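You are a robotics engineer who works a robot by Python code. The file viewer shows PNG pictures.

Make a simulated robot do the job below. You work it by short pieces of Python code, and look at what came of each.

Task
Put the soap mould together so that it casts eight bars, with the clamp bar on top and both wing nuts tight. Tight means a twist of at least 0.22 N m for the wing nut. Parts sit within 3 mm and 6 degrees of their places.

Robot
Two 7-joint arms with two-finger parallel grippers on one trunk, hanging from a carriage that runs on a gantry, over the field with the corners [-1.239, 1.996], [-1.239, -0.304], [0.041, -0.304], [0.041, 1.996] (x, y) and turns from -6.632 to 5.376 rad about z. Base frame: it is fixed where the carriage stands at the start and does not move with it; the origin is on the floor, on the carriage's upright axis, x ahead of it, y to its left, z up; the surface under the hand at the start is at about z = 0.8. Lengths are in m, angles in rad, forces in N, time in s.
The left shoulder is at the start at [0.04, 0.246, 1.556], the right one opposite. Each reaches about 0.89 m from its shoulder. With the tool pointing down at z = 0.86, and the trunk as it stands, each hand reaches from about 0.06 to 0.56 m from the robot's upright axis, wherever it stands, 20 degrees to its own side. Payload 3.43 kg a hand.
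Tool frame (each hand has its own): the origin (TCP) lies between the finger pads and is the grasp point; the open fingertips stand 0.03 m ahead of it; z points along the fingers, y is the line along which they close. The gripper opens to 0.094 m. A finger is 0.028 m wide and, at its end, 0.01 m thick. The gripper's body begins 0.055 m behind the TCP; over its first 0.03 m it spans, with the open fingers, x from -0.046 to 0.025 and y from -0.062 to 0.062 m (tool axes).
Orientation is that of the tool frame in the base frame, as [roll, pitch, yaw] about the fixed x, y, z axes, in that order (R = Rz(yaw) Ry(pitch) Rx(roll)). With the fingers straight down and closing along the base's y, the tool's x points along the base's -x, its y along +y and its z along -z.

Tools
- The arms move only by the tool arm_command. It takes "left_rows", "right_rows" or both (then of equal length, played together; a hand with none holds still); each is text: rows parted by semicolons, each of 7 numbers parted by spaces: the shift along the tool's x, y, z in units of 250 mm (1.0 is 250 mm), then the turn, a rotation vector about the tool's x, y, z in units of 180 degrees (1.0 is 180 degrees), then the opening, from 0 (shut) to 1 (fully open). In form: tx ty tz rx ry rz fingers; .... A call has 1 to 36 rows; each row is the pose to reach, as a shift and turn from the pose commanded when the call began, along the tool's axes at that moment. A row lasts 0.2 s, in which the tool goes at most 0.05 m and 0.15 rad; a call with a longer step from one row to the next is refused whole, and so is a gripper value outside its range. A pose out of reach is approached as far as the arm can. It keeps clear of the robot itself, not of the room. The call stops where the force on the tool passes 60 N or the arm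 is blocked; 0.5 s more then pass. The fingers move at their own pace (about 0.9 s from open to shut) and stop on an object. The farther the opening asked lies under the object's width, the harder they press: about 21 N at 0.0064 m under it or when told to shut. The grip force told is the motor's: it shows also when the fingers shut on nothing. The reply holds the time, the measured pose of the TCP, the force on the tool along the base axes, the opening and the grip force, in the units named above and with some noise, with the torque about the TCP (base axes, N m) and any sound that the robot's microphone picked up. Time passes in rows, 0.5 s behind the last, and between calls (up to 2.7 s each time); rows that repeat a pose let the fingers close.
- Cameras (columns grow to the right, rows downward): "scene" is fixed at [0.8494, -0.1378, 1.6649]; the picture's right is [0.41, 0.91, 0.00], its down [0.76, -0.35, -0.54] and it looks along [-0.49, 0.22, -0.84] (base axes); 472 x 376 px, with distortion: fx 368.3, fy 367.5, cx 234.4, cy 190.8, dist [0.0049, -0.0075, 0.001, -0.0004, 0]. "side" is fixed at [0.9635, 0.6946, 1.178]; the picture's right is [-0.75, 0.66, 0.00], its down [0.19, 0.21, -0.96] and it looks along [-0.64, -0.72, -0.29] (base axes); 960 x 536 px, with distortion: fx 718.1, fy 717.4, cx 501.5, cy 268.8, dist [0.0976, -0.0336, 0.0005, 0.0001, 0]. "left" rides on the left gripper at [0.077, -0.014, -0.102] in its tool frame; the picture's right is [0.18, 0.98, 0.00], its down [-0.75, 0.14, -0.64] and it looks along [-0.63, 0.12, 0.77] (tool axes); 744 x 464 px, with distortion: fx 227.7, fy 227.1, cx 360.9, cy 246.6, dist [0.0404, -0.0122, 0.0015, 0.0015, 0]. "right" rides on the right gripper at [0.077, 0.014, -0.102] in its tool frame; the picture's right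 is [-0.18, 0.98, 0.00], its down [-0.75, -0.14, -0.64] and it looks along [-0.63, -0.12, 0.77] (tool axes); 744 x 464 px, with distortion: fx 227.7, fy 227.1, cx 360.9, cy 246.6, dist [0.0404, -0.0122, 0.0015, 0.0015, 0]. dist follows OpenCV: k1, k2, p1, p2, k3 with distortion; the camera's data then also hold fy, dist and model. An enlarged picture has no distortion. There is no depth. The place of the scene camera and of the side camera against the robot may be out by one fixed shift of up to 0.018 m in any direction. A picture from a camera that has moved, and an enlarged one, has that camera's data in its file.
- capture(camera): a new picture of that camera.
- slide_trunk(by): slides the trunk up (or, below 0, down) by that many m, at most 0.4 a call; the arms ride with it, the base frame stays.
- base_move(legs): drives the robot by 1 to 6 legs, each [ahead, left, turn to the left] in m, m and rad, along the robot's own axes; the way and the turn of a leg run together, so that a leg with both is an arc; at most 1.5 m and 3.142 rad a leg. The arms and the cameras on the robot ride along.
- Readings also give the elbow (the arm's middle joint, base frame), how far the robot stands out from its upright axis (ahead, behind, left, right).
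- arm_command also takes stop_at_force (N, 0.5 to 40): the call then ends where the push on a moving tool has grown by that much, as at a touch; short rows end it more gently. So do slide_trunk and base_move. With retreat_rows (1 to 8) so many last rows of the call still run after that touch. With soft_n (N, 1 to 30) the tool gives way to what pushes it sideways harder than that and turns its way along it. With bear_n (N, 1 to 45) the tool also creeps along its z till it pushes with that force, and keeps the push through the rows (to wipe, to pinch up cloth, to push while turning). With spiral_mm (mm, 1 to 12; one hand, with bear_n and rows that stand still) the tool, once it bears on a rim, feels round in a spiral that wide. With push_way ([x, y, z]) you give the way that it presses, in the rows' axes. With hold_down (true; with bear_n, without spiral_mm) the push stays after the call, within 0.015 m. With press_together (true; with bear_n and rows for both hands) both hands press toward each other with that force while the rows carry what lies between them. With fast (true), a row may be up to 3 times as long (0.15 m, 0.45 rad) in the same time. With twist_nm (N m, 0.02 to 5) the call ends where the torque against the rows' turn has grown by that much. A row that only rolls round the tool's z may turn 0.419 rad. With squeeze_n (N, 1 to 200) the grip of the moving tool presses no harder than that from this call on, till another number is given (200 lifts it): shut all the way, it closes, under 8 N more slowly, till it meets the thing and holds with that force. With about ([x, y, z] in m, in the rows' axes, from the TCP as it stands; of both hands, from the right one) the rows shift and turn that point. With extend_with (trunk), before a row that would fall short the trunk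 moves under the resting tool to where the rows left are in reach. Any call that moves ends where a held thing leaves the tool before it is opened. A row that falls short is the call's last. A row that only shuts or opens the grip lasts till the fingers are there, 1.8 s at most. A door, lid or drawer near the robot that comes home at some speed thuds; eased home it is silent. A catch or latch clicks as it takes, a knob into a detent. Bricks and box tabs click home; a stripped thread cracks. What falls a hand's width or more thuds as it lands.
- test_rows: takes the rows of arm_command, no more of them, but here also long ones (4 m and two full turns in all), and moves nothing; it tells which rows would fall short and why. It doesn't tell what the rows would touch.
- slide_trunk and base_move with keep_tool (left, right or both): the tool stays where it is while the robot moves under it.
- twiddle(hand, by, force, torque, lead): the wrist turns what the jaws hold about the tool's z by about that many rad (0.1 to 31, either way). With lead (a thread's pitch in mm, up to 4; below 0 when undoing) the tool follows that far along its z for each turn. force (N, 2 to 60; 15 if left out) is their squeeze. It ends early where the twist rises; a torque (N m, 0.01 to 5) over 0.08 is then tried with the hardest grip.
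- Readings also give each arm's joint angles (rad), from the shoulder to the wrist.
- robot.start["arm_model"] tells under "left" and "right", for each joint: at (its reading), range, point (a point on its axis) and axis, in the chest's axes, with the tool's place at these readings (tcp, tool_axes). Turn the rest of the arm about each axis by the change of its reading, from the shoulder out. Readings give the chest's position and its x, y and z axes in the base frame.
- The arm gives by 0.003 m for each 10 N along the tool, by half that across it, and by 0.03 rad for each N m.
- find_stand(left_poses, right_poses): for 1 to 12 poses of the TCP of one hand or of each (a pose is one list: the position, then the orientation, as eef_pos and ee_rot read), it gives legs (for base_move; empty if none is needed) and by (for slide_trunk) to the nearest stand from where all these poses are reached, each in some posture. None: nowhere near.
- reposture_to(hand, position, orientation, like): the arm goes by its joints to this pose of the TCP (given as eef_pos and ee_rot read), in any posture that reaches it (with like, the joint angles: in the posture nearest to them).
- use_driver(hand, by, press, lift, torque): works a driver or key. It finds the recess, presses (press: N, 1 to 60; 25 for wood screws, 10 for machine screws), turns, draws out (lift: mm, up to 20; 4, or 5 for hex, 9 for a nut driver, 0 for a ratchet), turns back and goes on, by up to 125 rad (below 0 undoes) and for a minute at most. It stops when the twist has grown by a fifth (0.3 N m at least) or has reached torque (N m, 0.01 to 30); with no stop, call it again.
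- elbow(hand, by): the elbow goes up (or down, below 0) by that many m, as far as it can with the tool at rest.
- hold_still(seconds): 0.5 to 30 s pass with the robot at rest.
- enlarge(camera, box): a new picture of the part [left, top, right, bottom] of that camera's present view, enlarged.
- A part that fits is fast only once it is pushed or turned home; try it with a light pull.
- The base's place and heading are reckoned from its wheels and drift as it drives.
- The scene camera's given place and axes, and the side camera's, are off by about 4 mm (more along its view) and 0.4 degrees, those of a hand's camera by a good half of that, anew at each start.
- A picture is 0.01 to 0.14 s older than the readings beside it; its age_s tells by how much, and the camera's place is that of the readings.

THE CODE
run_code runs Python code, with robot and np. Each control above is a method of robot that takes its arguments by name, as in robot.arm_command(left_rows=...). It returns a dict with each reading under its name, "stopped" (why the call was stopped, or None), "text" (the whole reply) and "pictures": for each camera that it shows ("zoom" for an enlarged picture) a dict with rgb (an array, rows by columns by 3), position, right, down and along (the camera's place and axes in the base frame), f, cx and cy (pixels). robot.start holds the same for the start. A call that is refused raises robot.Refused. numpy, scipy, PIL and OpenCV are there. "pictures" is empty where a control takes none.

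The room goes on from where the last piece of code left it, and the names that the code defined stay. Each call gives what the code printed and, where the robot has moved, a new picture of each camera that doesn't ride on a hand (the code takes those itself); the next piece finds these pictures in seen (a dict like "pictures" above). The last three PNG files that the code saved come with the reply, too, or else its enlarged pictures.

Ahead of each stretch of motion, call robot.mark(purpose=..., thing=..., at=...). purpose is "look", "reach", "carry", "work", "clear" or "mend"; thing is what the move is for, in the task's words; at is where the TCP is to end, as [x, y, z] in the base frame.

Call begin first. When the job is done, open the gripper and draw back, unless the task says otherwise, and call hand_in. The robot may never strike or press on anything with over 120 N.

Request:
begin()

```text
The code runs in /workdir/runs/start0.
time: 0.0
left_eef_pos: [0.4918, 0.3026, 1.0756]
left_ee_rot: [-3.141, 0.0, 3.141]
left_ft_force: [-0.1, 0.8, -0.8]
left_wrist_torque: [0.02, -0.03, 0.04]
left_grip_width: 0.0942
left_grasp_force: 0.0
left_joint angles: [0.19, 0.012, 0.15, 1.569, -0.089, -1.759, -0.063]
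left_elbow: [0.1328, 0.2547, 1.2301]
right_eef_pos: [0.4588, -0.0603, 1.1589]
right_ee_rot: [-3.141, 0.001, 3.141]
right_ft_force: [-0.2, 0.2, -0.2]
right_wrist_torque: [0.01, 0.01, -0.03]
right_grip_width: 0.0939
right_grasp_force: 0.2
right_joint angles: [0.241, -0.084, -0.436, 1.724, 0.068, -1.977, 0.38]
right_elbow: [0.1496, -0.208, 1.2336]
trunk travel left (down, up): [-0.709, 0.072]
robot x, y, heading: [0.0029, -0.0032, 0.001]
stands out: [0.538, 0.094, 0.364, 0.308]
chest position: [0.0002, 0.0009, 1.5557]
chest axes: [[1.0, 0.0, 0.0], [0.0, 1.0, 0.0], [0.0, 0.0, 1.0]]
at 0 s; pictures: scene, side
```

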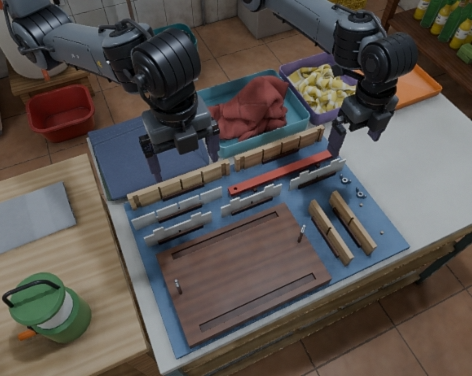

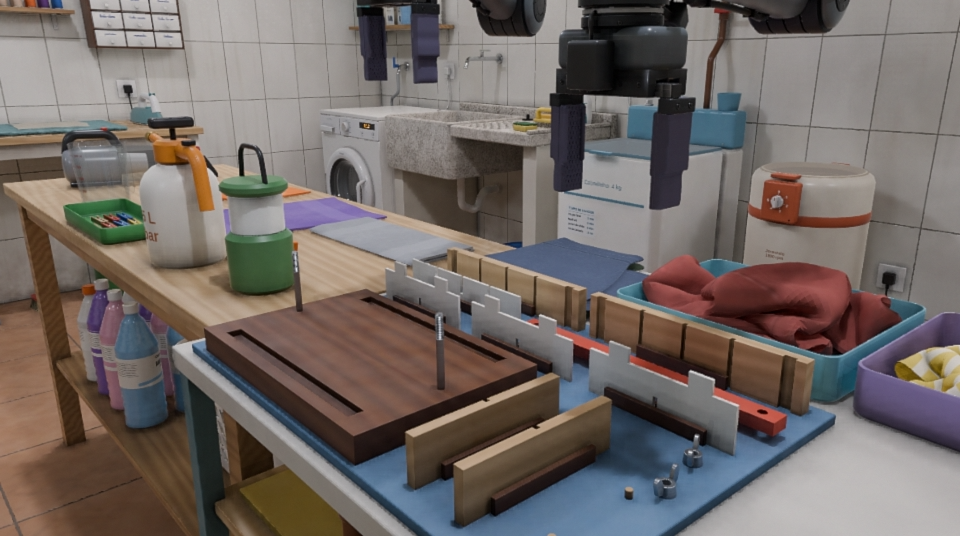

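```python
import numpy as np, cv2
from PIL import Image
print(robot.start.keys())
print(robot.start['arm_model'])
for k,v in robot.start['pictures'].items():
    print(k,{a:b for a,b in v.items() if a!='rgb'})
r=robot.capture(camera='left'); L0=r['pictures']['left']; Image.fromarray(L0['rgb']).save('l0.png'); print({a:b for a,b in L0.items() if a!='rgb'})
r=robot.capture(camera='right'); R0=r['pictures']['right']; Image.fromarray(R0['rgb']).save('r0.png'); print({a:b for a,b in R0.items() if a!='rgb'})
r=robot.enlarge(camera='scene',box=[110,110,420,370]); Z=r['pictures']['zoom']; Image.fromarray(Z['rgb']).save('z0.png'); print({a:b for a,b in Z.items() if a!='rgb'}, Z['rgb'].shape)
print(r['text'])
```

```text
dict_keys(['stopped', 'text', 'time', 'left_eef_pos', 'left_ee_rot', 'left_ft_force', 'left_wrist_torque', 'left_grip_width', 'left_grasp_force', 'left_joint angles', 'left_elbow', 'right_eef_pos', 'right_ee_rot', 'right_ft_force', 'right_wrist_torque', 'right_grip_width', 'right_grasp_force', 'right_joint angles', 'right_elbow', 'trunk travel left (down, up)', 'robot x, y, heading', 'stands out', 'chest position', 'chest axes', 'pictures', 'arm_model'])
{'left': {'at': [0.18972, 0.01187, 0.1501, 1.56992, -0.08919, -1.75999, -0.06213], 'range': [[-1.15192, 2.96706], [-0.40143, 2.56563], [-2.56563, 2.56563], [0.03491, 2.51327], [-1.46608, 1.46608], [-2.00713, 2.00713], [-3.00197, 3.00197]], 'point': [[0.04, 0.1732, 0.0], [0.04, 0.2462, 0.0], [0.0592, 0.2474, -0.0998], [0.1342, 0.2548, -0.3268], [0.4149, 0.2975, -0.3045], [0.4915, 0.3023, -0.2898], [0.4915, 0.3023, -0.3448]], 'axis': [[0.0, -1.0, 0.0], [0.9821, 0.0, 0.1886], [-0.1886, -0.0118, 0.982], [0.149, -0.9887, 0.0167], [-0.1877, -0.0117, 0.9821], [0.0619, -0.9981, 0.0], [0.0, 0.0, 1.0]], 'slides': [False, False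, False, False, False, False, False], 'tcp': [0.4915, 0.3023, -0.4798], 'tool_axes': [[-1.0, 0.0001, 0.0], [0.0001, 1.0, 0.0], [0.0, 0.0, -1.0]]}, 'right': {'at': [0.24033, -0.0836, -0.43633, 1.72369, 0.06859, -1.97728, 0.37996], 'range': [[-1.15192, 2.96706], [-0.40143, 2.56563], [-2.56563, 2.56563], [0.03491, 2.51327], [-1.46608, 1.46608], [-2.00713, 2.00713], [-3.00197, 3.00197]], 'point': [[0.04, -0.1732, 0.0], [0.04, -0.2462, 0.0], [0.0641, -0.2377, -0.0984], [0.1476, -0.2047, -0.3201], [0.3928, -0.0859, -0.2371], [0.4595, -0.0593, -0.2062], [0.4595, -0.0593, -0.2612]], 'axis': [[0.0, -1.0, 0.0], [-0.9712, 0.0, -0.2381], [0.2372, 0.0835, -0.9679], [0.4285, -0.9032, 0.0271], [0.3673, 0.1467, -0.9185], [0.3708, -0.9287, 0.0], [0.0001, 0.0, -1.0]], 'slides': [False, False, False, False, False, False, False], 'tcp': [0.4595, -0.0593, -0.3962], 'tool_axes': [[-1.0, 0.0, -0.0001], [0.0, 1.0, 0.0], [0.0001, 0.0, -1.0]]}}
scene {'position': array([ 0.8494, -0.1378,  1.6649]), 'right': array([0.4137, 0.9104, 0.    ]), 'down': array([ 0.7641, -0.3472, -0.5437]), 'along': array([-0.495 ,  0.2249, -0.8393]), 'f': 368.3, 'cx': 234.4, 'cy': 190.8, 'fy': 367.5, 'dist': array([ 0.0049, -0.0075,  0.001 , -0.0004,  0.    ]), 'model': 'radial', 'age_s': 0.043}
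right {'position': array([ 0.3813, -0.0455,  1.2625]), 'right': array([1.832e-01, 9.831e-01, 5.000e-04]), 'down': array([ 0.7538, -0.1408,  0.6418]), 'along': array([ 0.6311, -0.1173, -0.7669]), 'f': 227.7, 'cx': 360.9, 'cy': 246.6, 'fy': 227.1, 'dist': array([ 0.0404, -0.0122,  0.0015,  0.0015,  0.    ]), 'model': 'radial', 'age_s': 0.025}
left {'position': array([0.4146, 0.2883, 1.1786]), 'right': array([-1.832e-01,  9.831e-01, -2.000e-04]), 'down': array([0.7543, 0.1408, 0.6412]), 'along': array([ 0.6304,  0.1173, -0.7673]), 'f': 227.7, 'cx': 360.9, 'cy': 246.6, 'fy': 227.1, 'dist': array([ 0.0404, -0.0122,  0.0015,  0.0015,  0.    ]), 'model': 'radial', 'age_s': 0.042}
side {'position': array([0.9635, 0.6946, 1.178 ]), 'right': array([-0.7477,  0.664 ,  0.    ]), 'down': array([ 0.1899,  0.2138, -0.9582]), 'along': array([-0.6363, -0.7165, -0.286 ]), 'f': 718.1, 'cx': 501.5, 'cy': 268.8, 'fy': 717.4, 'dist': array([ 0.0976, -0.0336,  0.0005,  0.0001,  0.    ]), 'model': 'radial', 'age_s': 0.045}
{'position': array([0.4146, 0.2883, 1.1786]), 'right': array([-1.832e-01,  9.831e-01, -2.000e-04]), 'down': array([0.7543, 0.1408, 0.6412]), 'along': array([ 0.6304,  0.1173, -0.7673]), 'f': 227.7, 'cx': 360.9, 'cy': 246.6, 'fy': 227.1, 'dist': array([ 0.0404, -0.0122,  0.0015,  0.0015,  0.    ]), 'model': 'radial', 'age_s': 0.042}
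{'position': array([ 0.3813, -0.0455,  1.2625]), 'right': array([1.832e-01, 9.831e-01, 5.000e-04]), 'down': array([ 0.7538, -0.1408,  0.6418]), 'along': array([ 0.6311, -0.1173, -0.7669]), 'f': 227.7, 'cx': 360.9, 'cy': 246.6, 'fy': 227.1, 'dist': array([ 0.0404, -0.0122,  0.0015,  0.0015,  0.    ]), 'model': 'radial', 'age_s': 0.025}
{'position': array([ 0.8494, -0.1378,  1.6649]), 'right': array([0.4137, 0.9104, 0.    ]), 'down': array([ 0.7641, -0.3472, -0.5437]), 'along': array([-0.495 ,  0.2249, -0.8393]), 'f': 532.5, 'cx': 191.6, 'cy': 117.1, 'age_s': 0.043} (376, 472, 3)
1.45 times; it has an f, cx and cy of its own
at 0 s; pictures: l0.png, r0.png, z0.png
```

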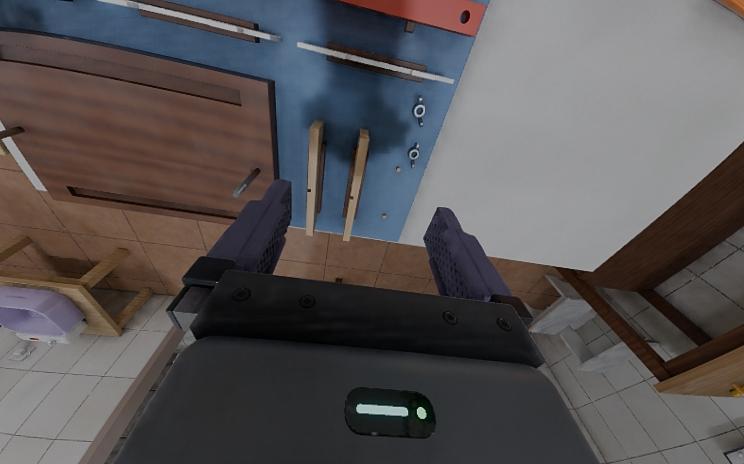

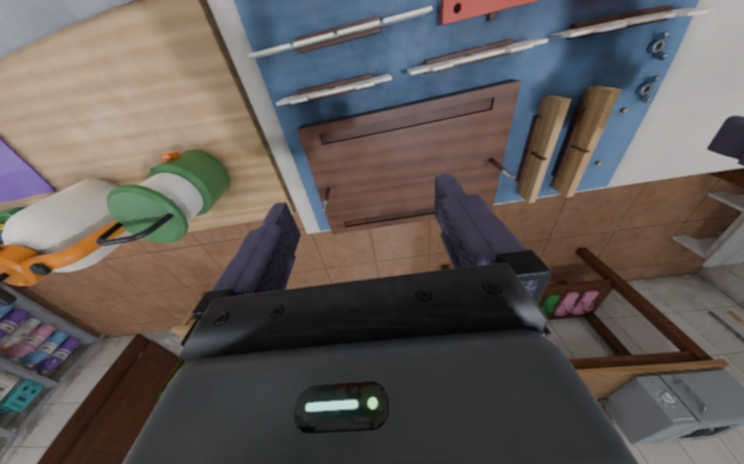

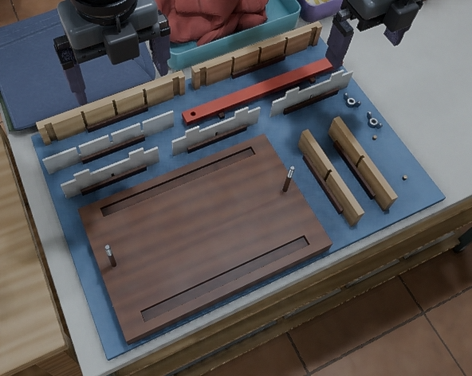

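```python
def zoom(cam,box,name=None):
    r=robot.enlarge(camera=cam,box=[int(b) for b in box]); Z=r['pictures']['zoom']
    if name: Image.fromarray(Z['rgb']).save(name)
    return Z
Zs1=zoom('side',[360,225,660,393],'a.png')
Zs2=zoom('side',[560,280,860,448],'b.png')
Zs3=zoom('side',[390,350,720,534],'c.png')
for Z in (Zs1,Zs2,Zs3): print(Z['f'],Z['cx'],Z['cy'],Z['rgb'].shape, Z['along'])
```

```text
2301.3 453.0 140.5 (538, 960, 3) [-0.6363 -0.7165 -0.286 ]
2309.1 -177.8 -35.2 (538, 960, 3) [-0.6363 -0.7165 -0.286 ]
2105.0 325.6 -233.1 (538, 960, 3) [-0.6363 -0.7165 -0.286 ]
at 0 s; pictures: a.png, b.png, c.png
```

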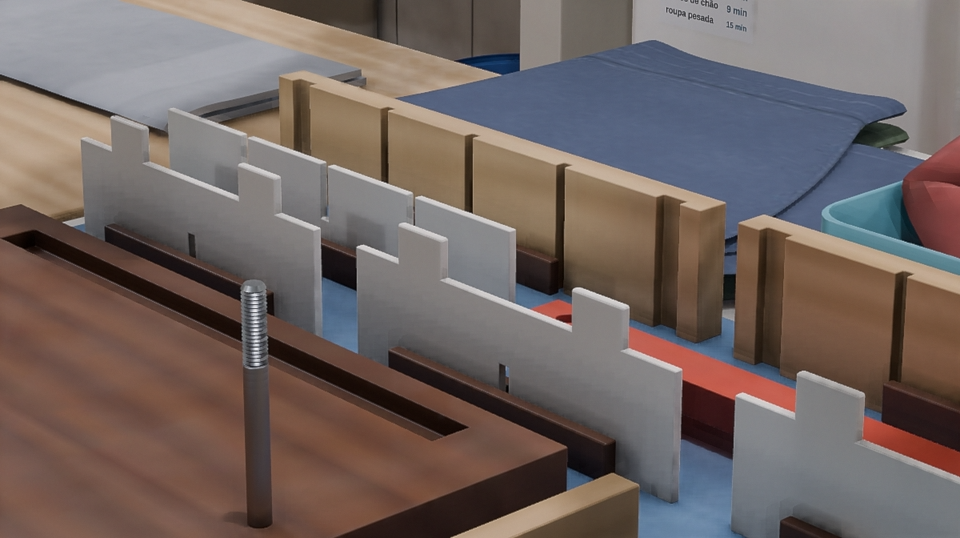

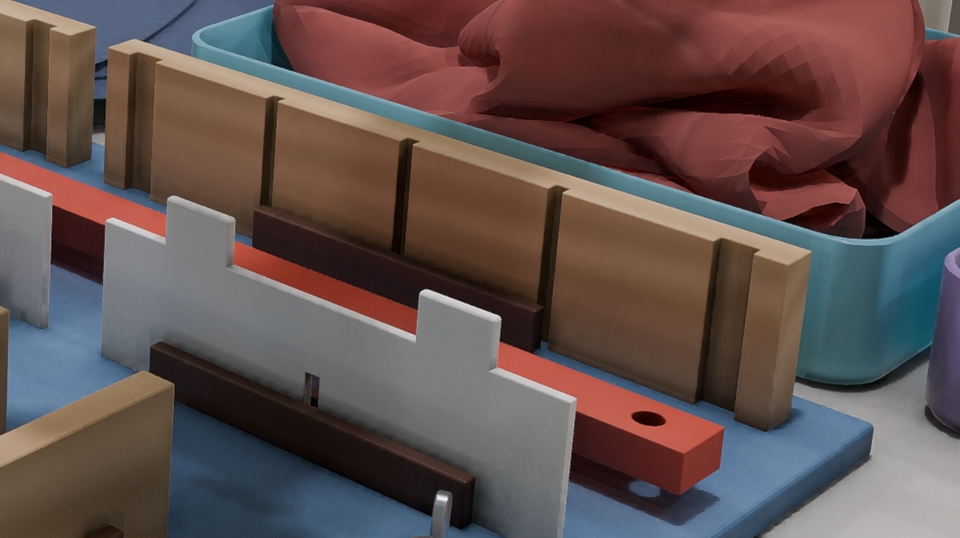

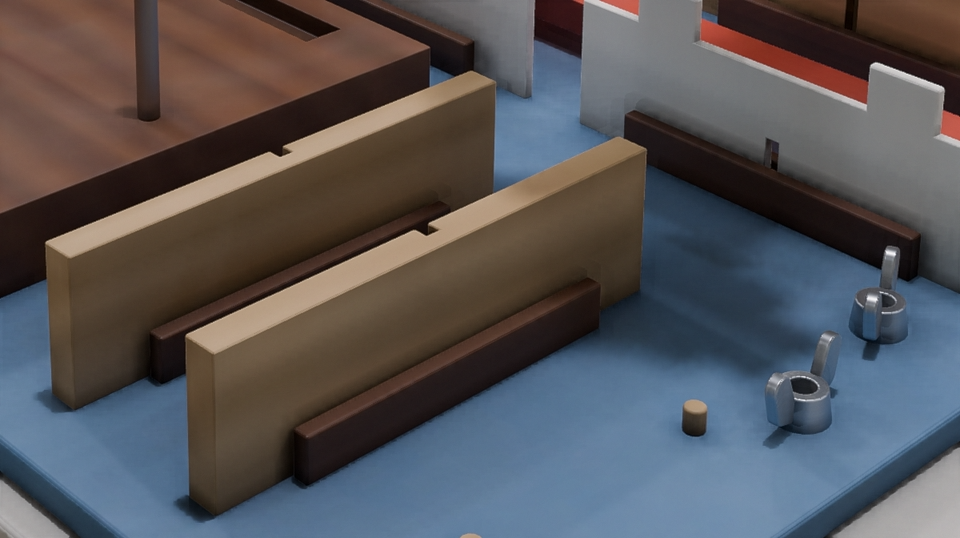

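```python
Zc1=zoom('scene',[120,150,240,246],'a.png')
Zc2=zoom('scene',[220,115,360,227],'b.png')
Zc3=zoom('scene',[290,165,415,275],'c.png')
for Z in (Zc1,Zc2,Zc3): print(Z['f'],Z['cx'],Z['cy'],Z['rgb'].shape, Z['along'])
for n,Z in zip('abc',(Zc1,Zc2,Zc3)):
    Image.fromarray(Z['rgb']).resize((Z['rgb'].shape[1]*2,Z['rgb'].shape[0]*2),Image.LANCZOS).save(n+'.png')
```

```text
1440.6 448.5 159.8 (376, 472, 3) [-0.495   0.2249 -0.8393]
1234.7 49.5 254.7 (376, 472, 3) [-0.495   0.2249 -0.8393]
1257.5 -167.3 88.3 (376, 472, 3) [-0.495   0.2249 -0.8393]
at 0 s; pictures: a.png, b.png, c.png
```

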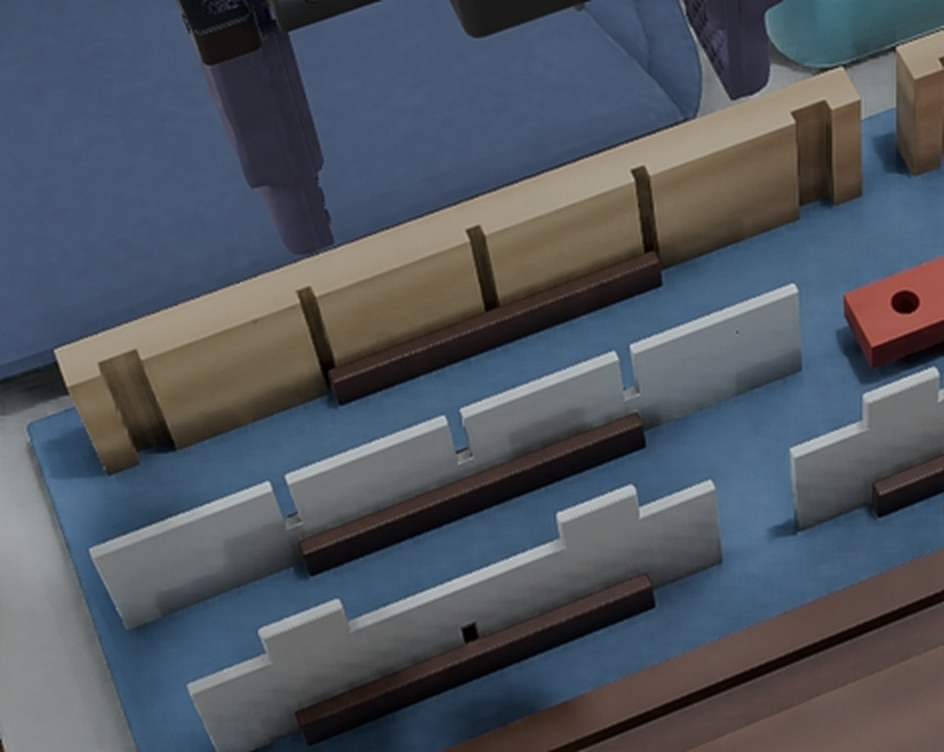

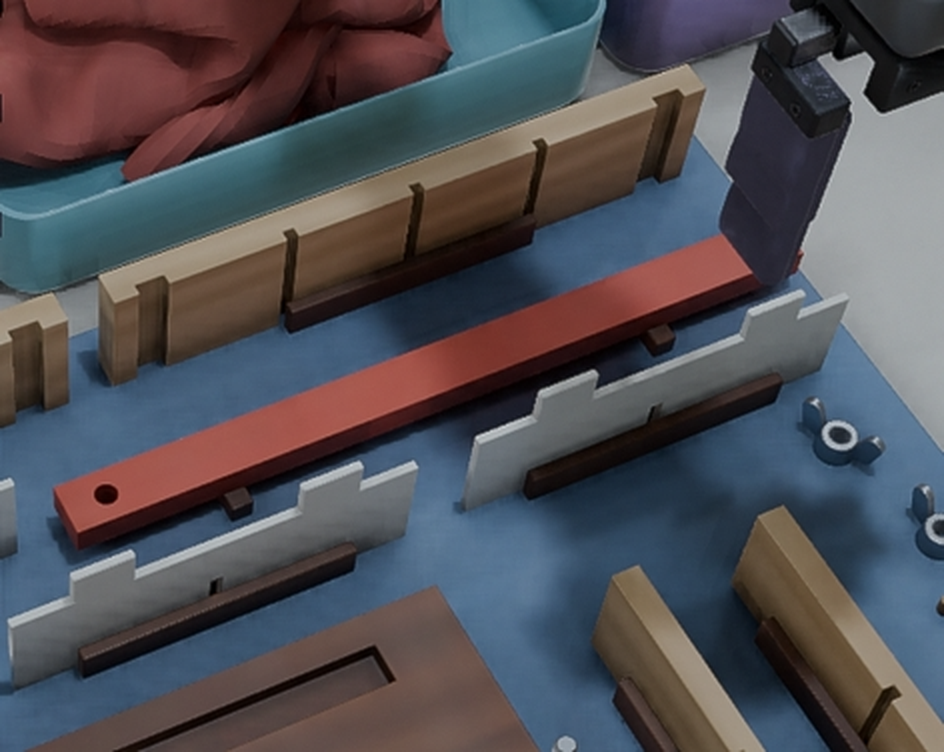

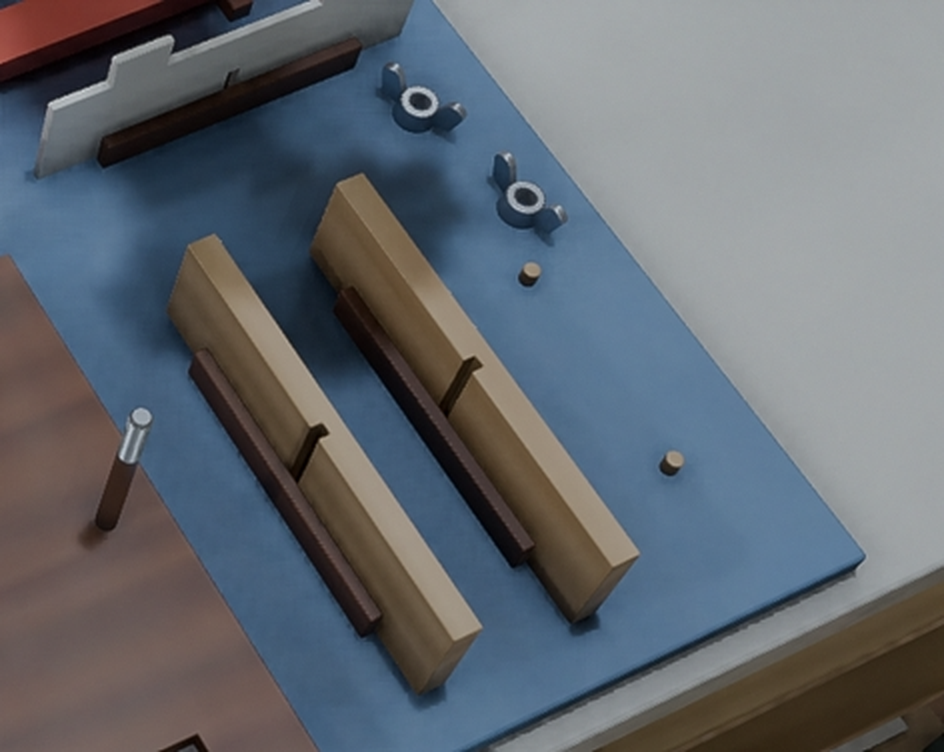

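```python
import pickle, time
from scipy.spatial.transform import Rotation as Rot
from scipy.optimize import least_squares
SZ={'scene':(472,376),'side':(960,536),'left':(744,464),'right':(744,464)}
K0={'scene':(368.3,234.4,190.8),'side':(718.1,501.5,268.8),'left':(227.7,360.9,246.6),'right':(227.7,360.9,246.6)}
def mosaic(cam,box,k):
    W,H=SZ[cam]; f0,cx0,cy0=K0[cam]
    tw,th=W/k,H/k
    l,t,r,b=box
    nx=int(np.ceil((r-l)/(tw*0.9))); ny=int(np.ceil((b-t)/(th*0.9)))
    f=f0*k; cx=(cx0-l)*k; cy=(cy0-t)*k
    OW,OH=int((r-l)*k),int((b-t)*k)
    acc=np.zeros((OH,OW,3),np.float32); wt=np.zeros((OH,OW),np.float32)
    xs=np.linspace(l,r-tw,nx) if nx>1 else [(l+r-tw)/2]
    ys=np.linspace(t,b-th,ny) if ny>1 else [(t+b-th)/2]
    for y in ys:
        for x in xs:
            x=min(max(x,0),W-tw); y=min(max(y,0),H-th)
            Z=zoom(cam,[round(x),round(y),min(W,round(x+tw)),min(H,round(y+th))])
            s=f/Z['f']
            M=np.array([[s,0,cx-s*Z['cx']],[0,s,cy-s*Z['cy']]])
            h,w=Z['rgb'].shape[:2]
            m=np.minimum.outer(np.minimum(np.arange(h),np.arange(h)[::-1]),np.minimum(np.arange(w),np.arange(w)[::-1])).astype(np.float32)
            m=np.clip(m-1,0,20)
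            im=cv2.warpAffine(Z['rgb'].astype(np.float32),M,(OW,OH),flags=cv2.INTER_CUBIC)
            mm=cv2.warpAffine(m,M,(OW,OH))
            acc+=im*mm[...,None]; wt+=mm
    out=np.clip(acc/np.maximum(wt,1e-6)[...,None],0,255).astype(np.uint8)
    return dict(rgb=out,position=np.array(Z['position']),right=np.array(Z['right']),down=np.array(Z['down']),along=np.array(Z['along']),f=f,cx=cx,cy=cy,cam=cam)
t0=time.time()
MS=mosaic('scene',[118,118,418,366],6)
print(time.time()-t0)
MD=mosaic('side',[185,230,845,536],4)
ML=mosaic('left',[0,0,500,260],4)
MR=mosaic('right',[230,0,730,250],4)
print(time.time()-t0)
pickle.dump((MS,MD,ML,MR),open('m0.pkl','wb'))
Image.fromarray(MS['rgb']).save('ms.png');Image.fromarray(ML['rgb']).save('ml.png');Image.fromarray(MR['rgb']).save('mr.png')
```

```text
14.600330352783203
43.43156981468201
at 0 s; pictures: ms.png, ml.png, mr.png
```

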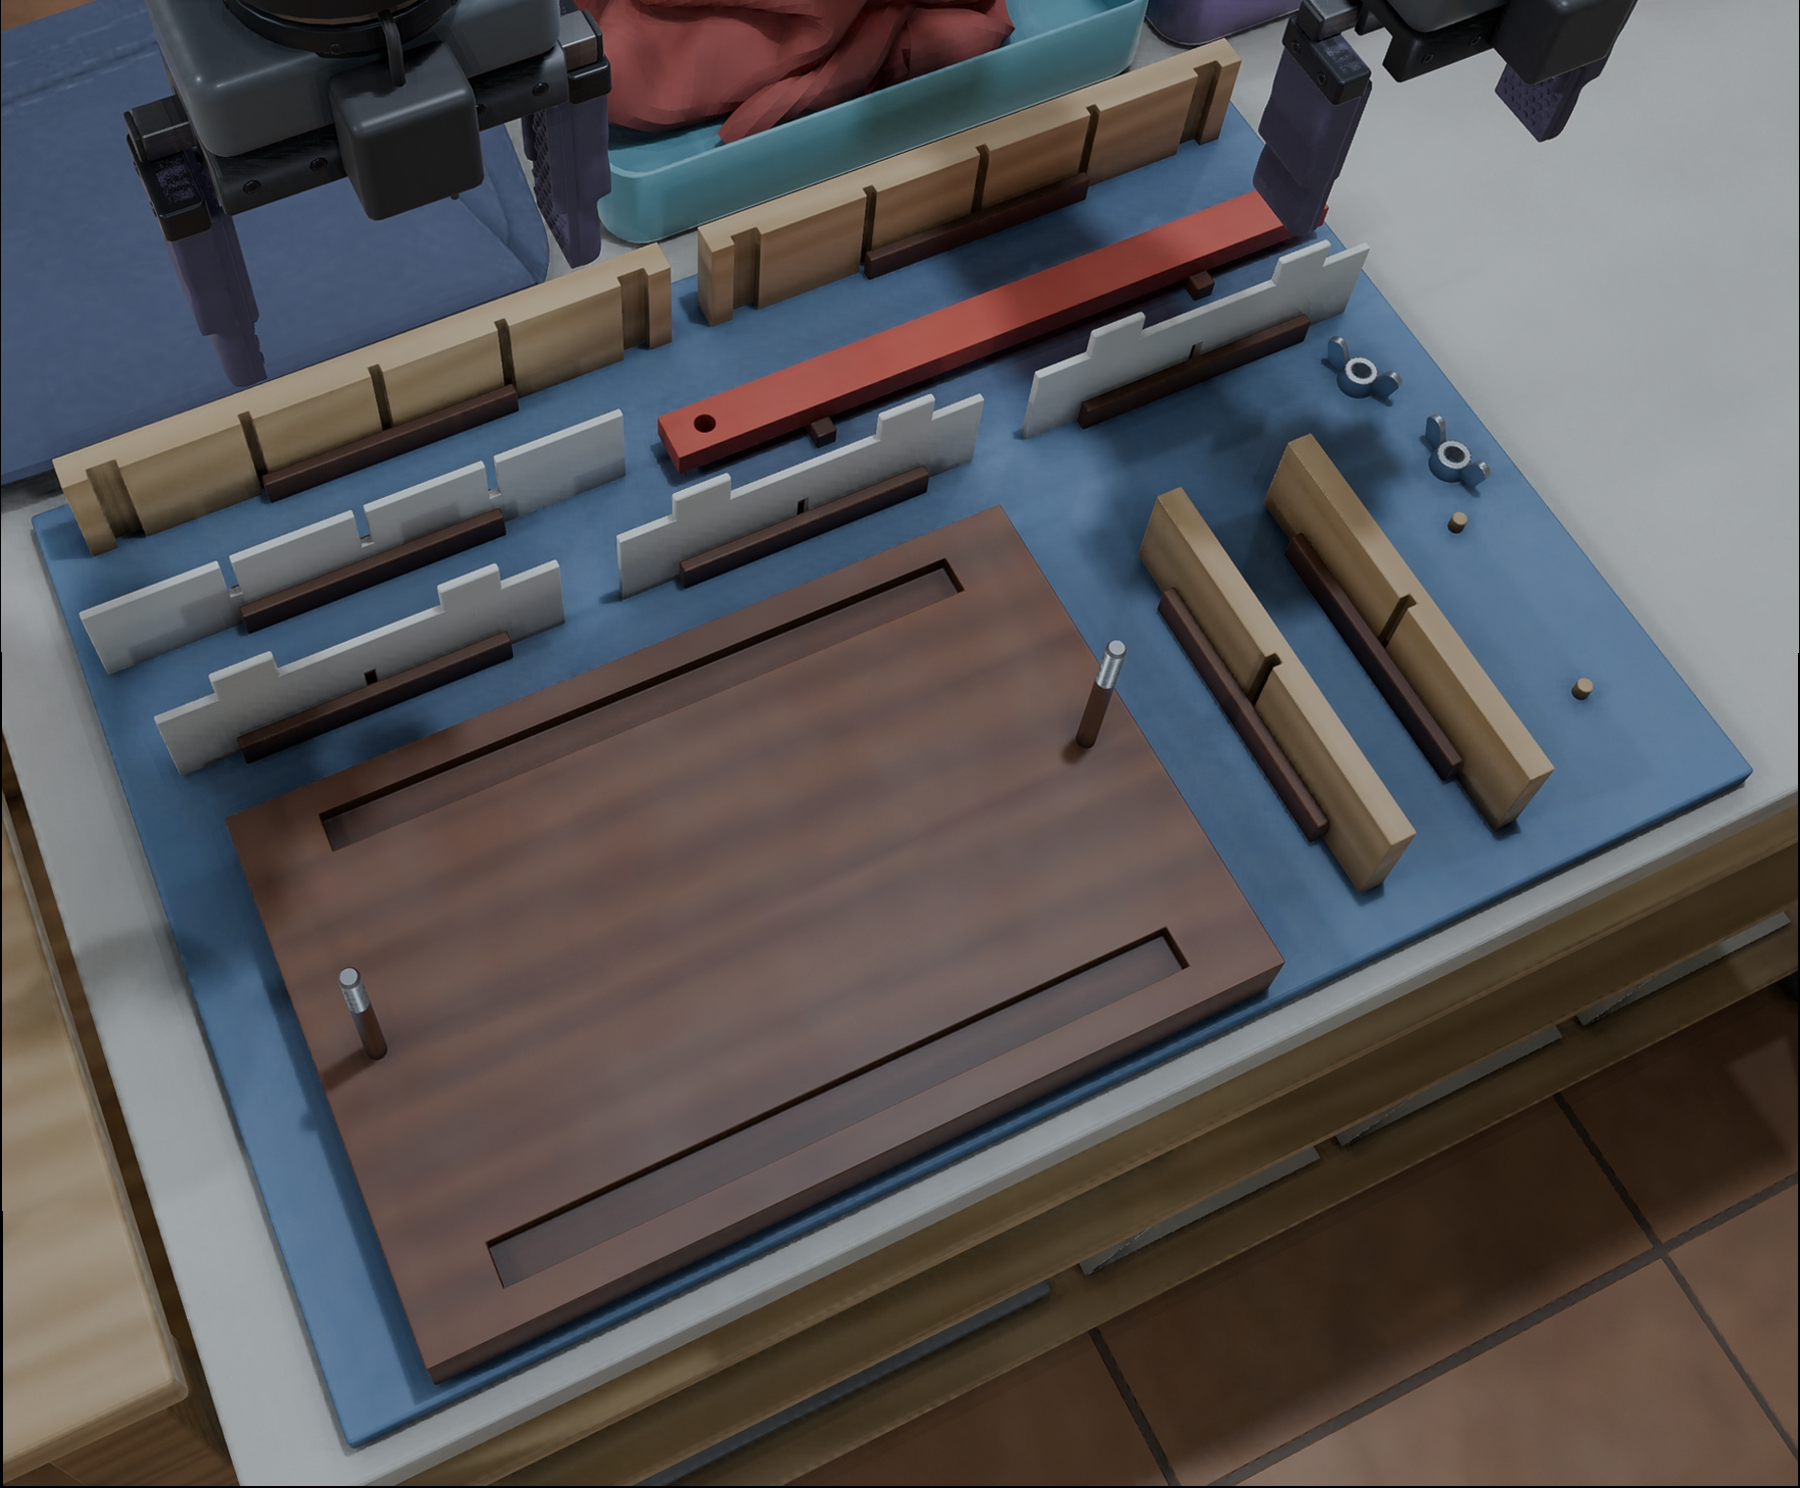

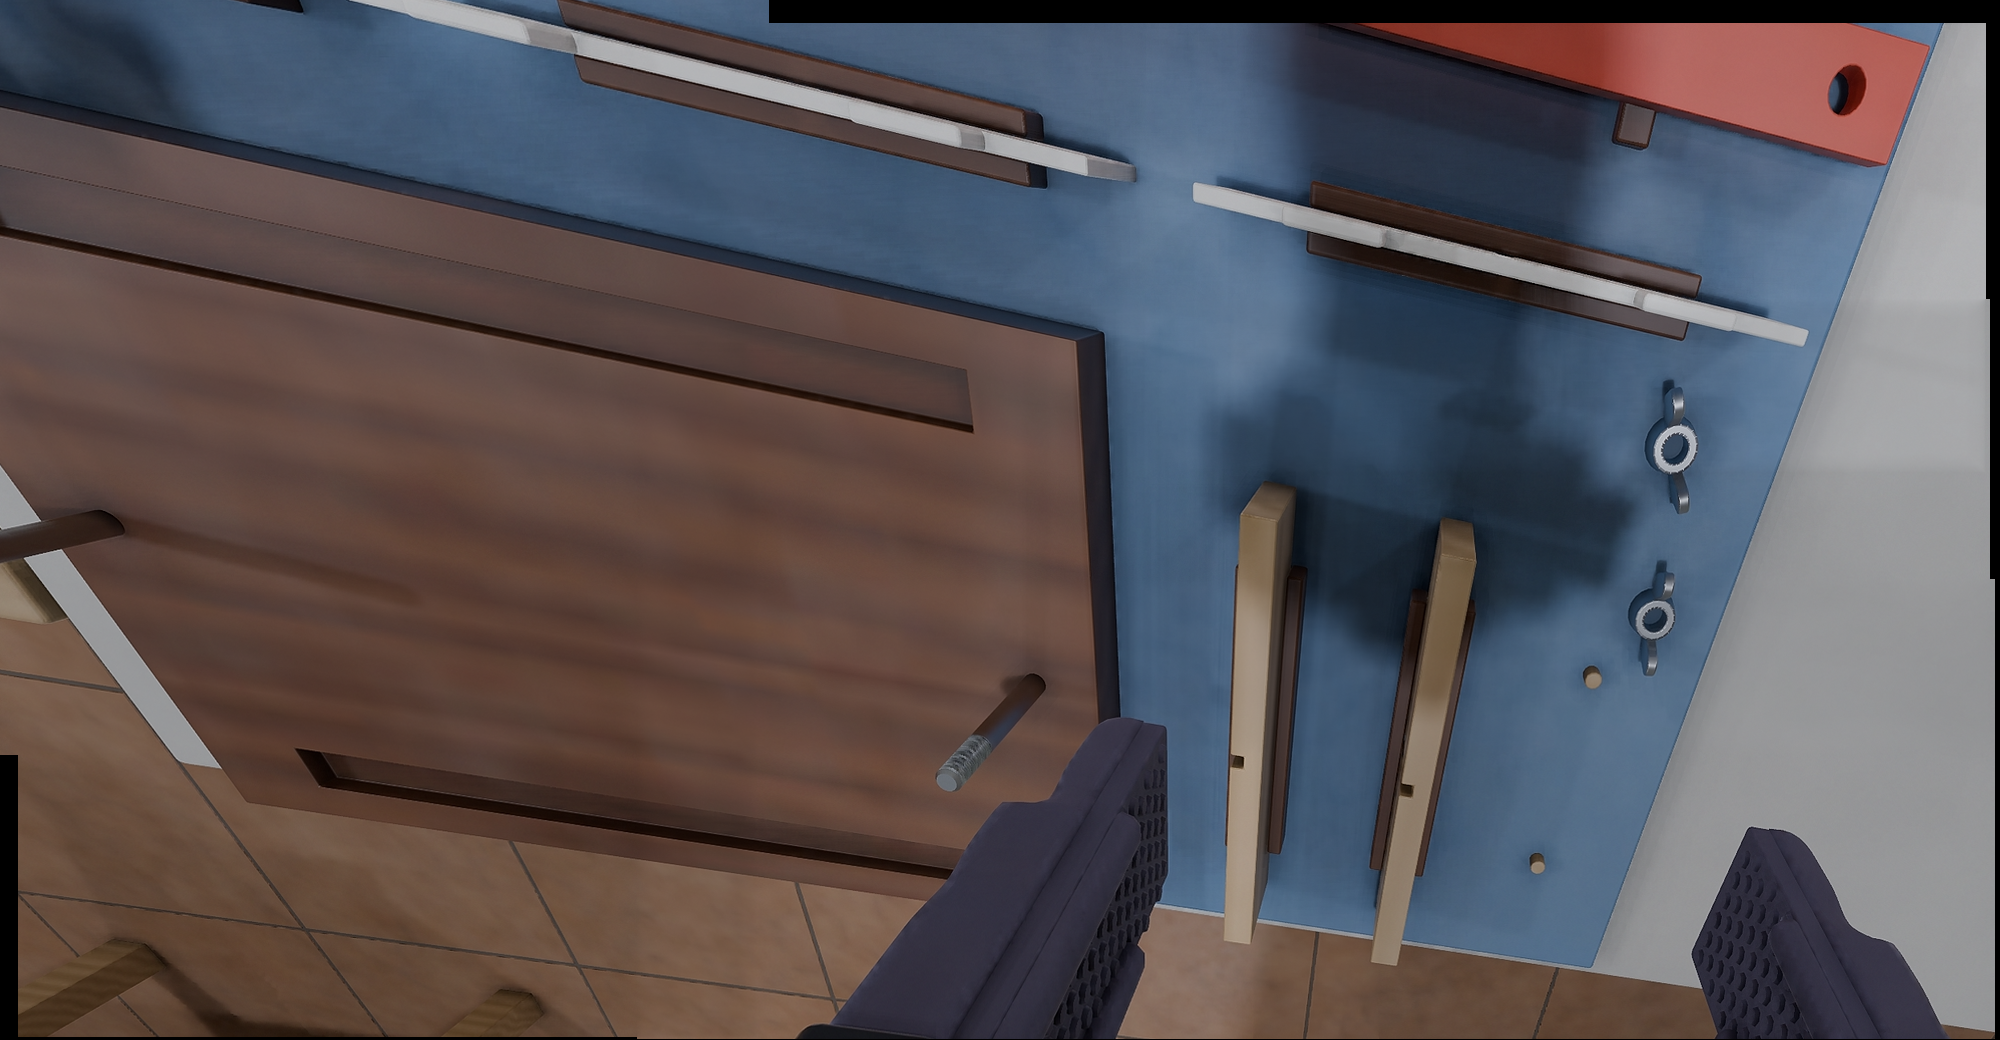

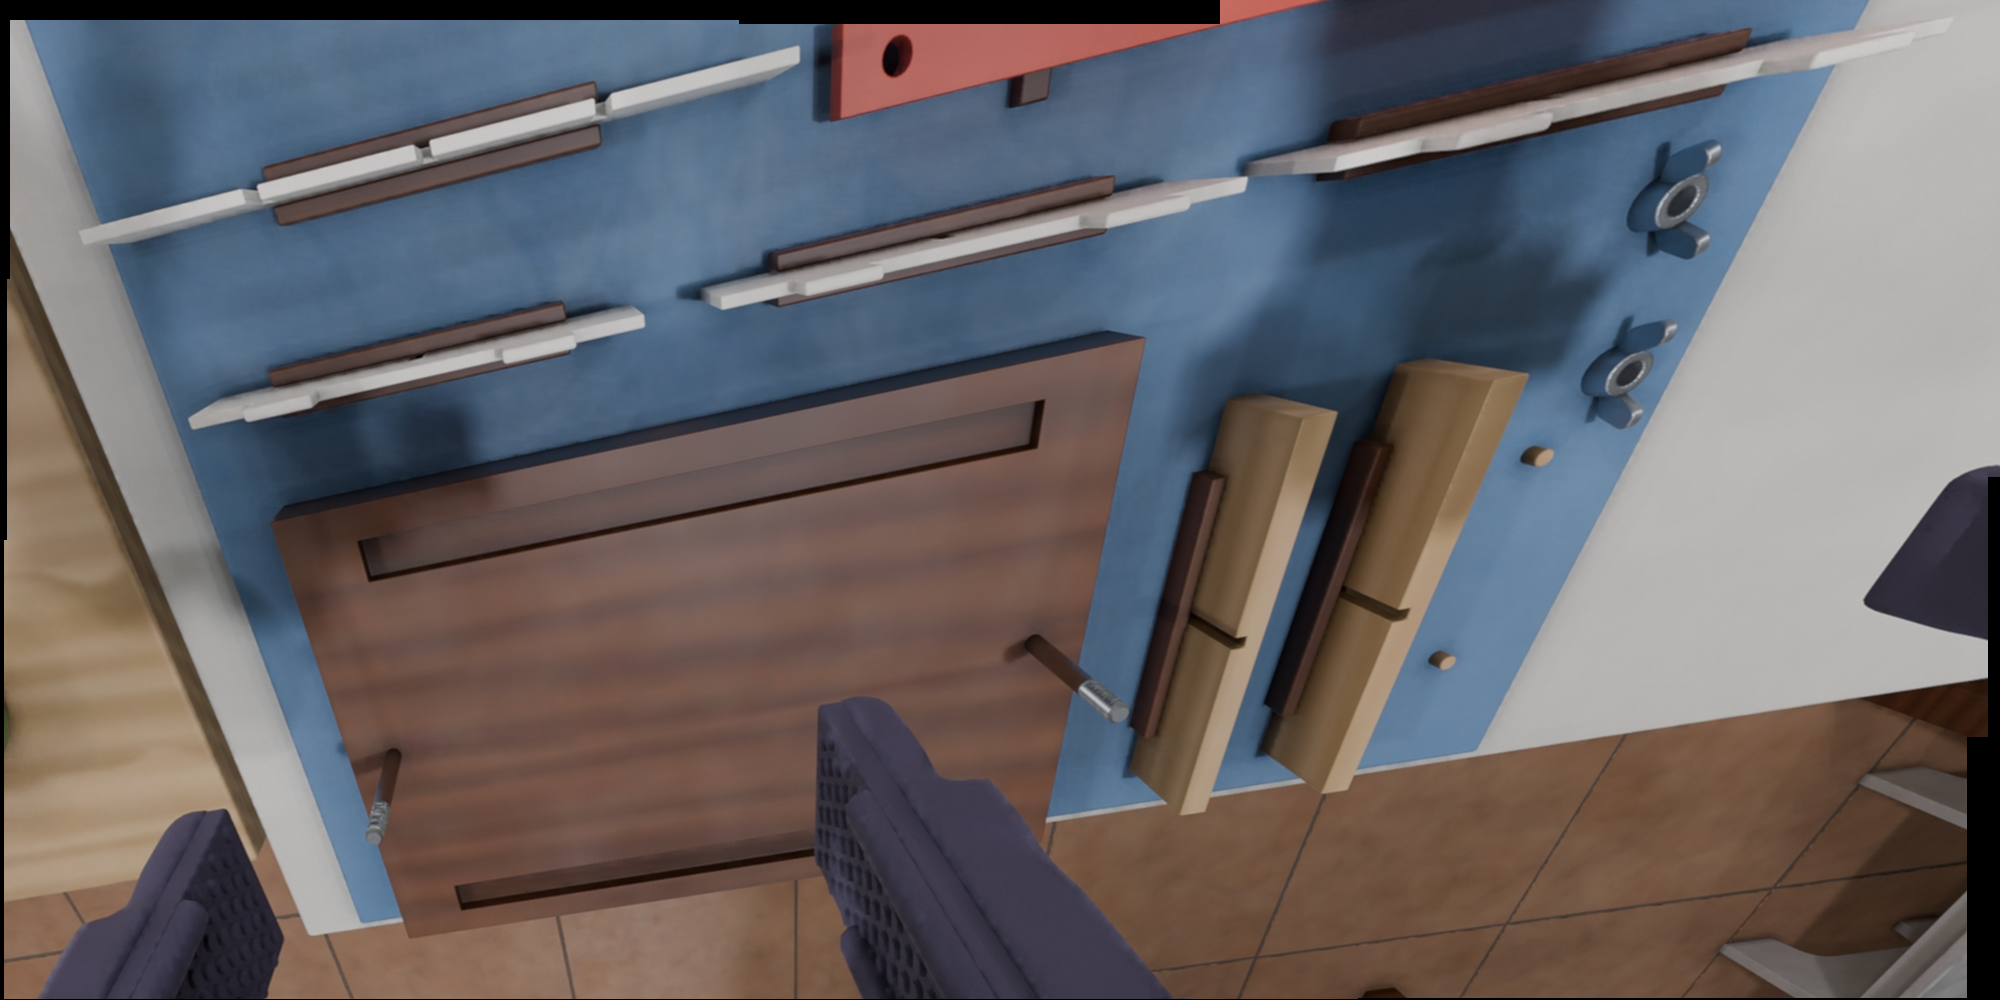

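```python
Image.fromarray(MD['rgb'][:,:1500]).save('a.png');Image.fromarray(MD['rgb'][:,1140:]).save('b.png')
print(MD['rgb'].shape)
```

```text
(1224, 2640, 3)
at 0 s; pictures: a.png, b.png
```

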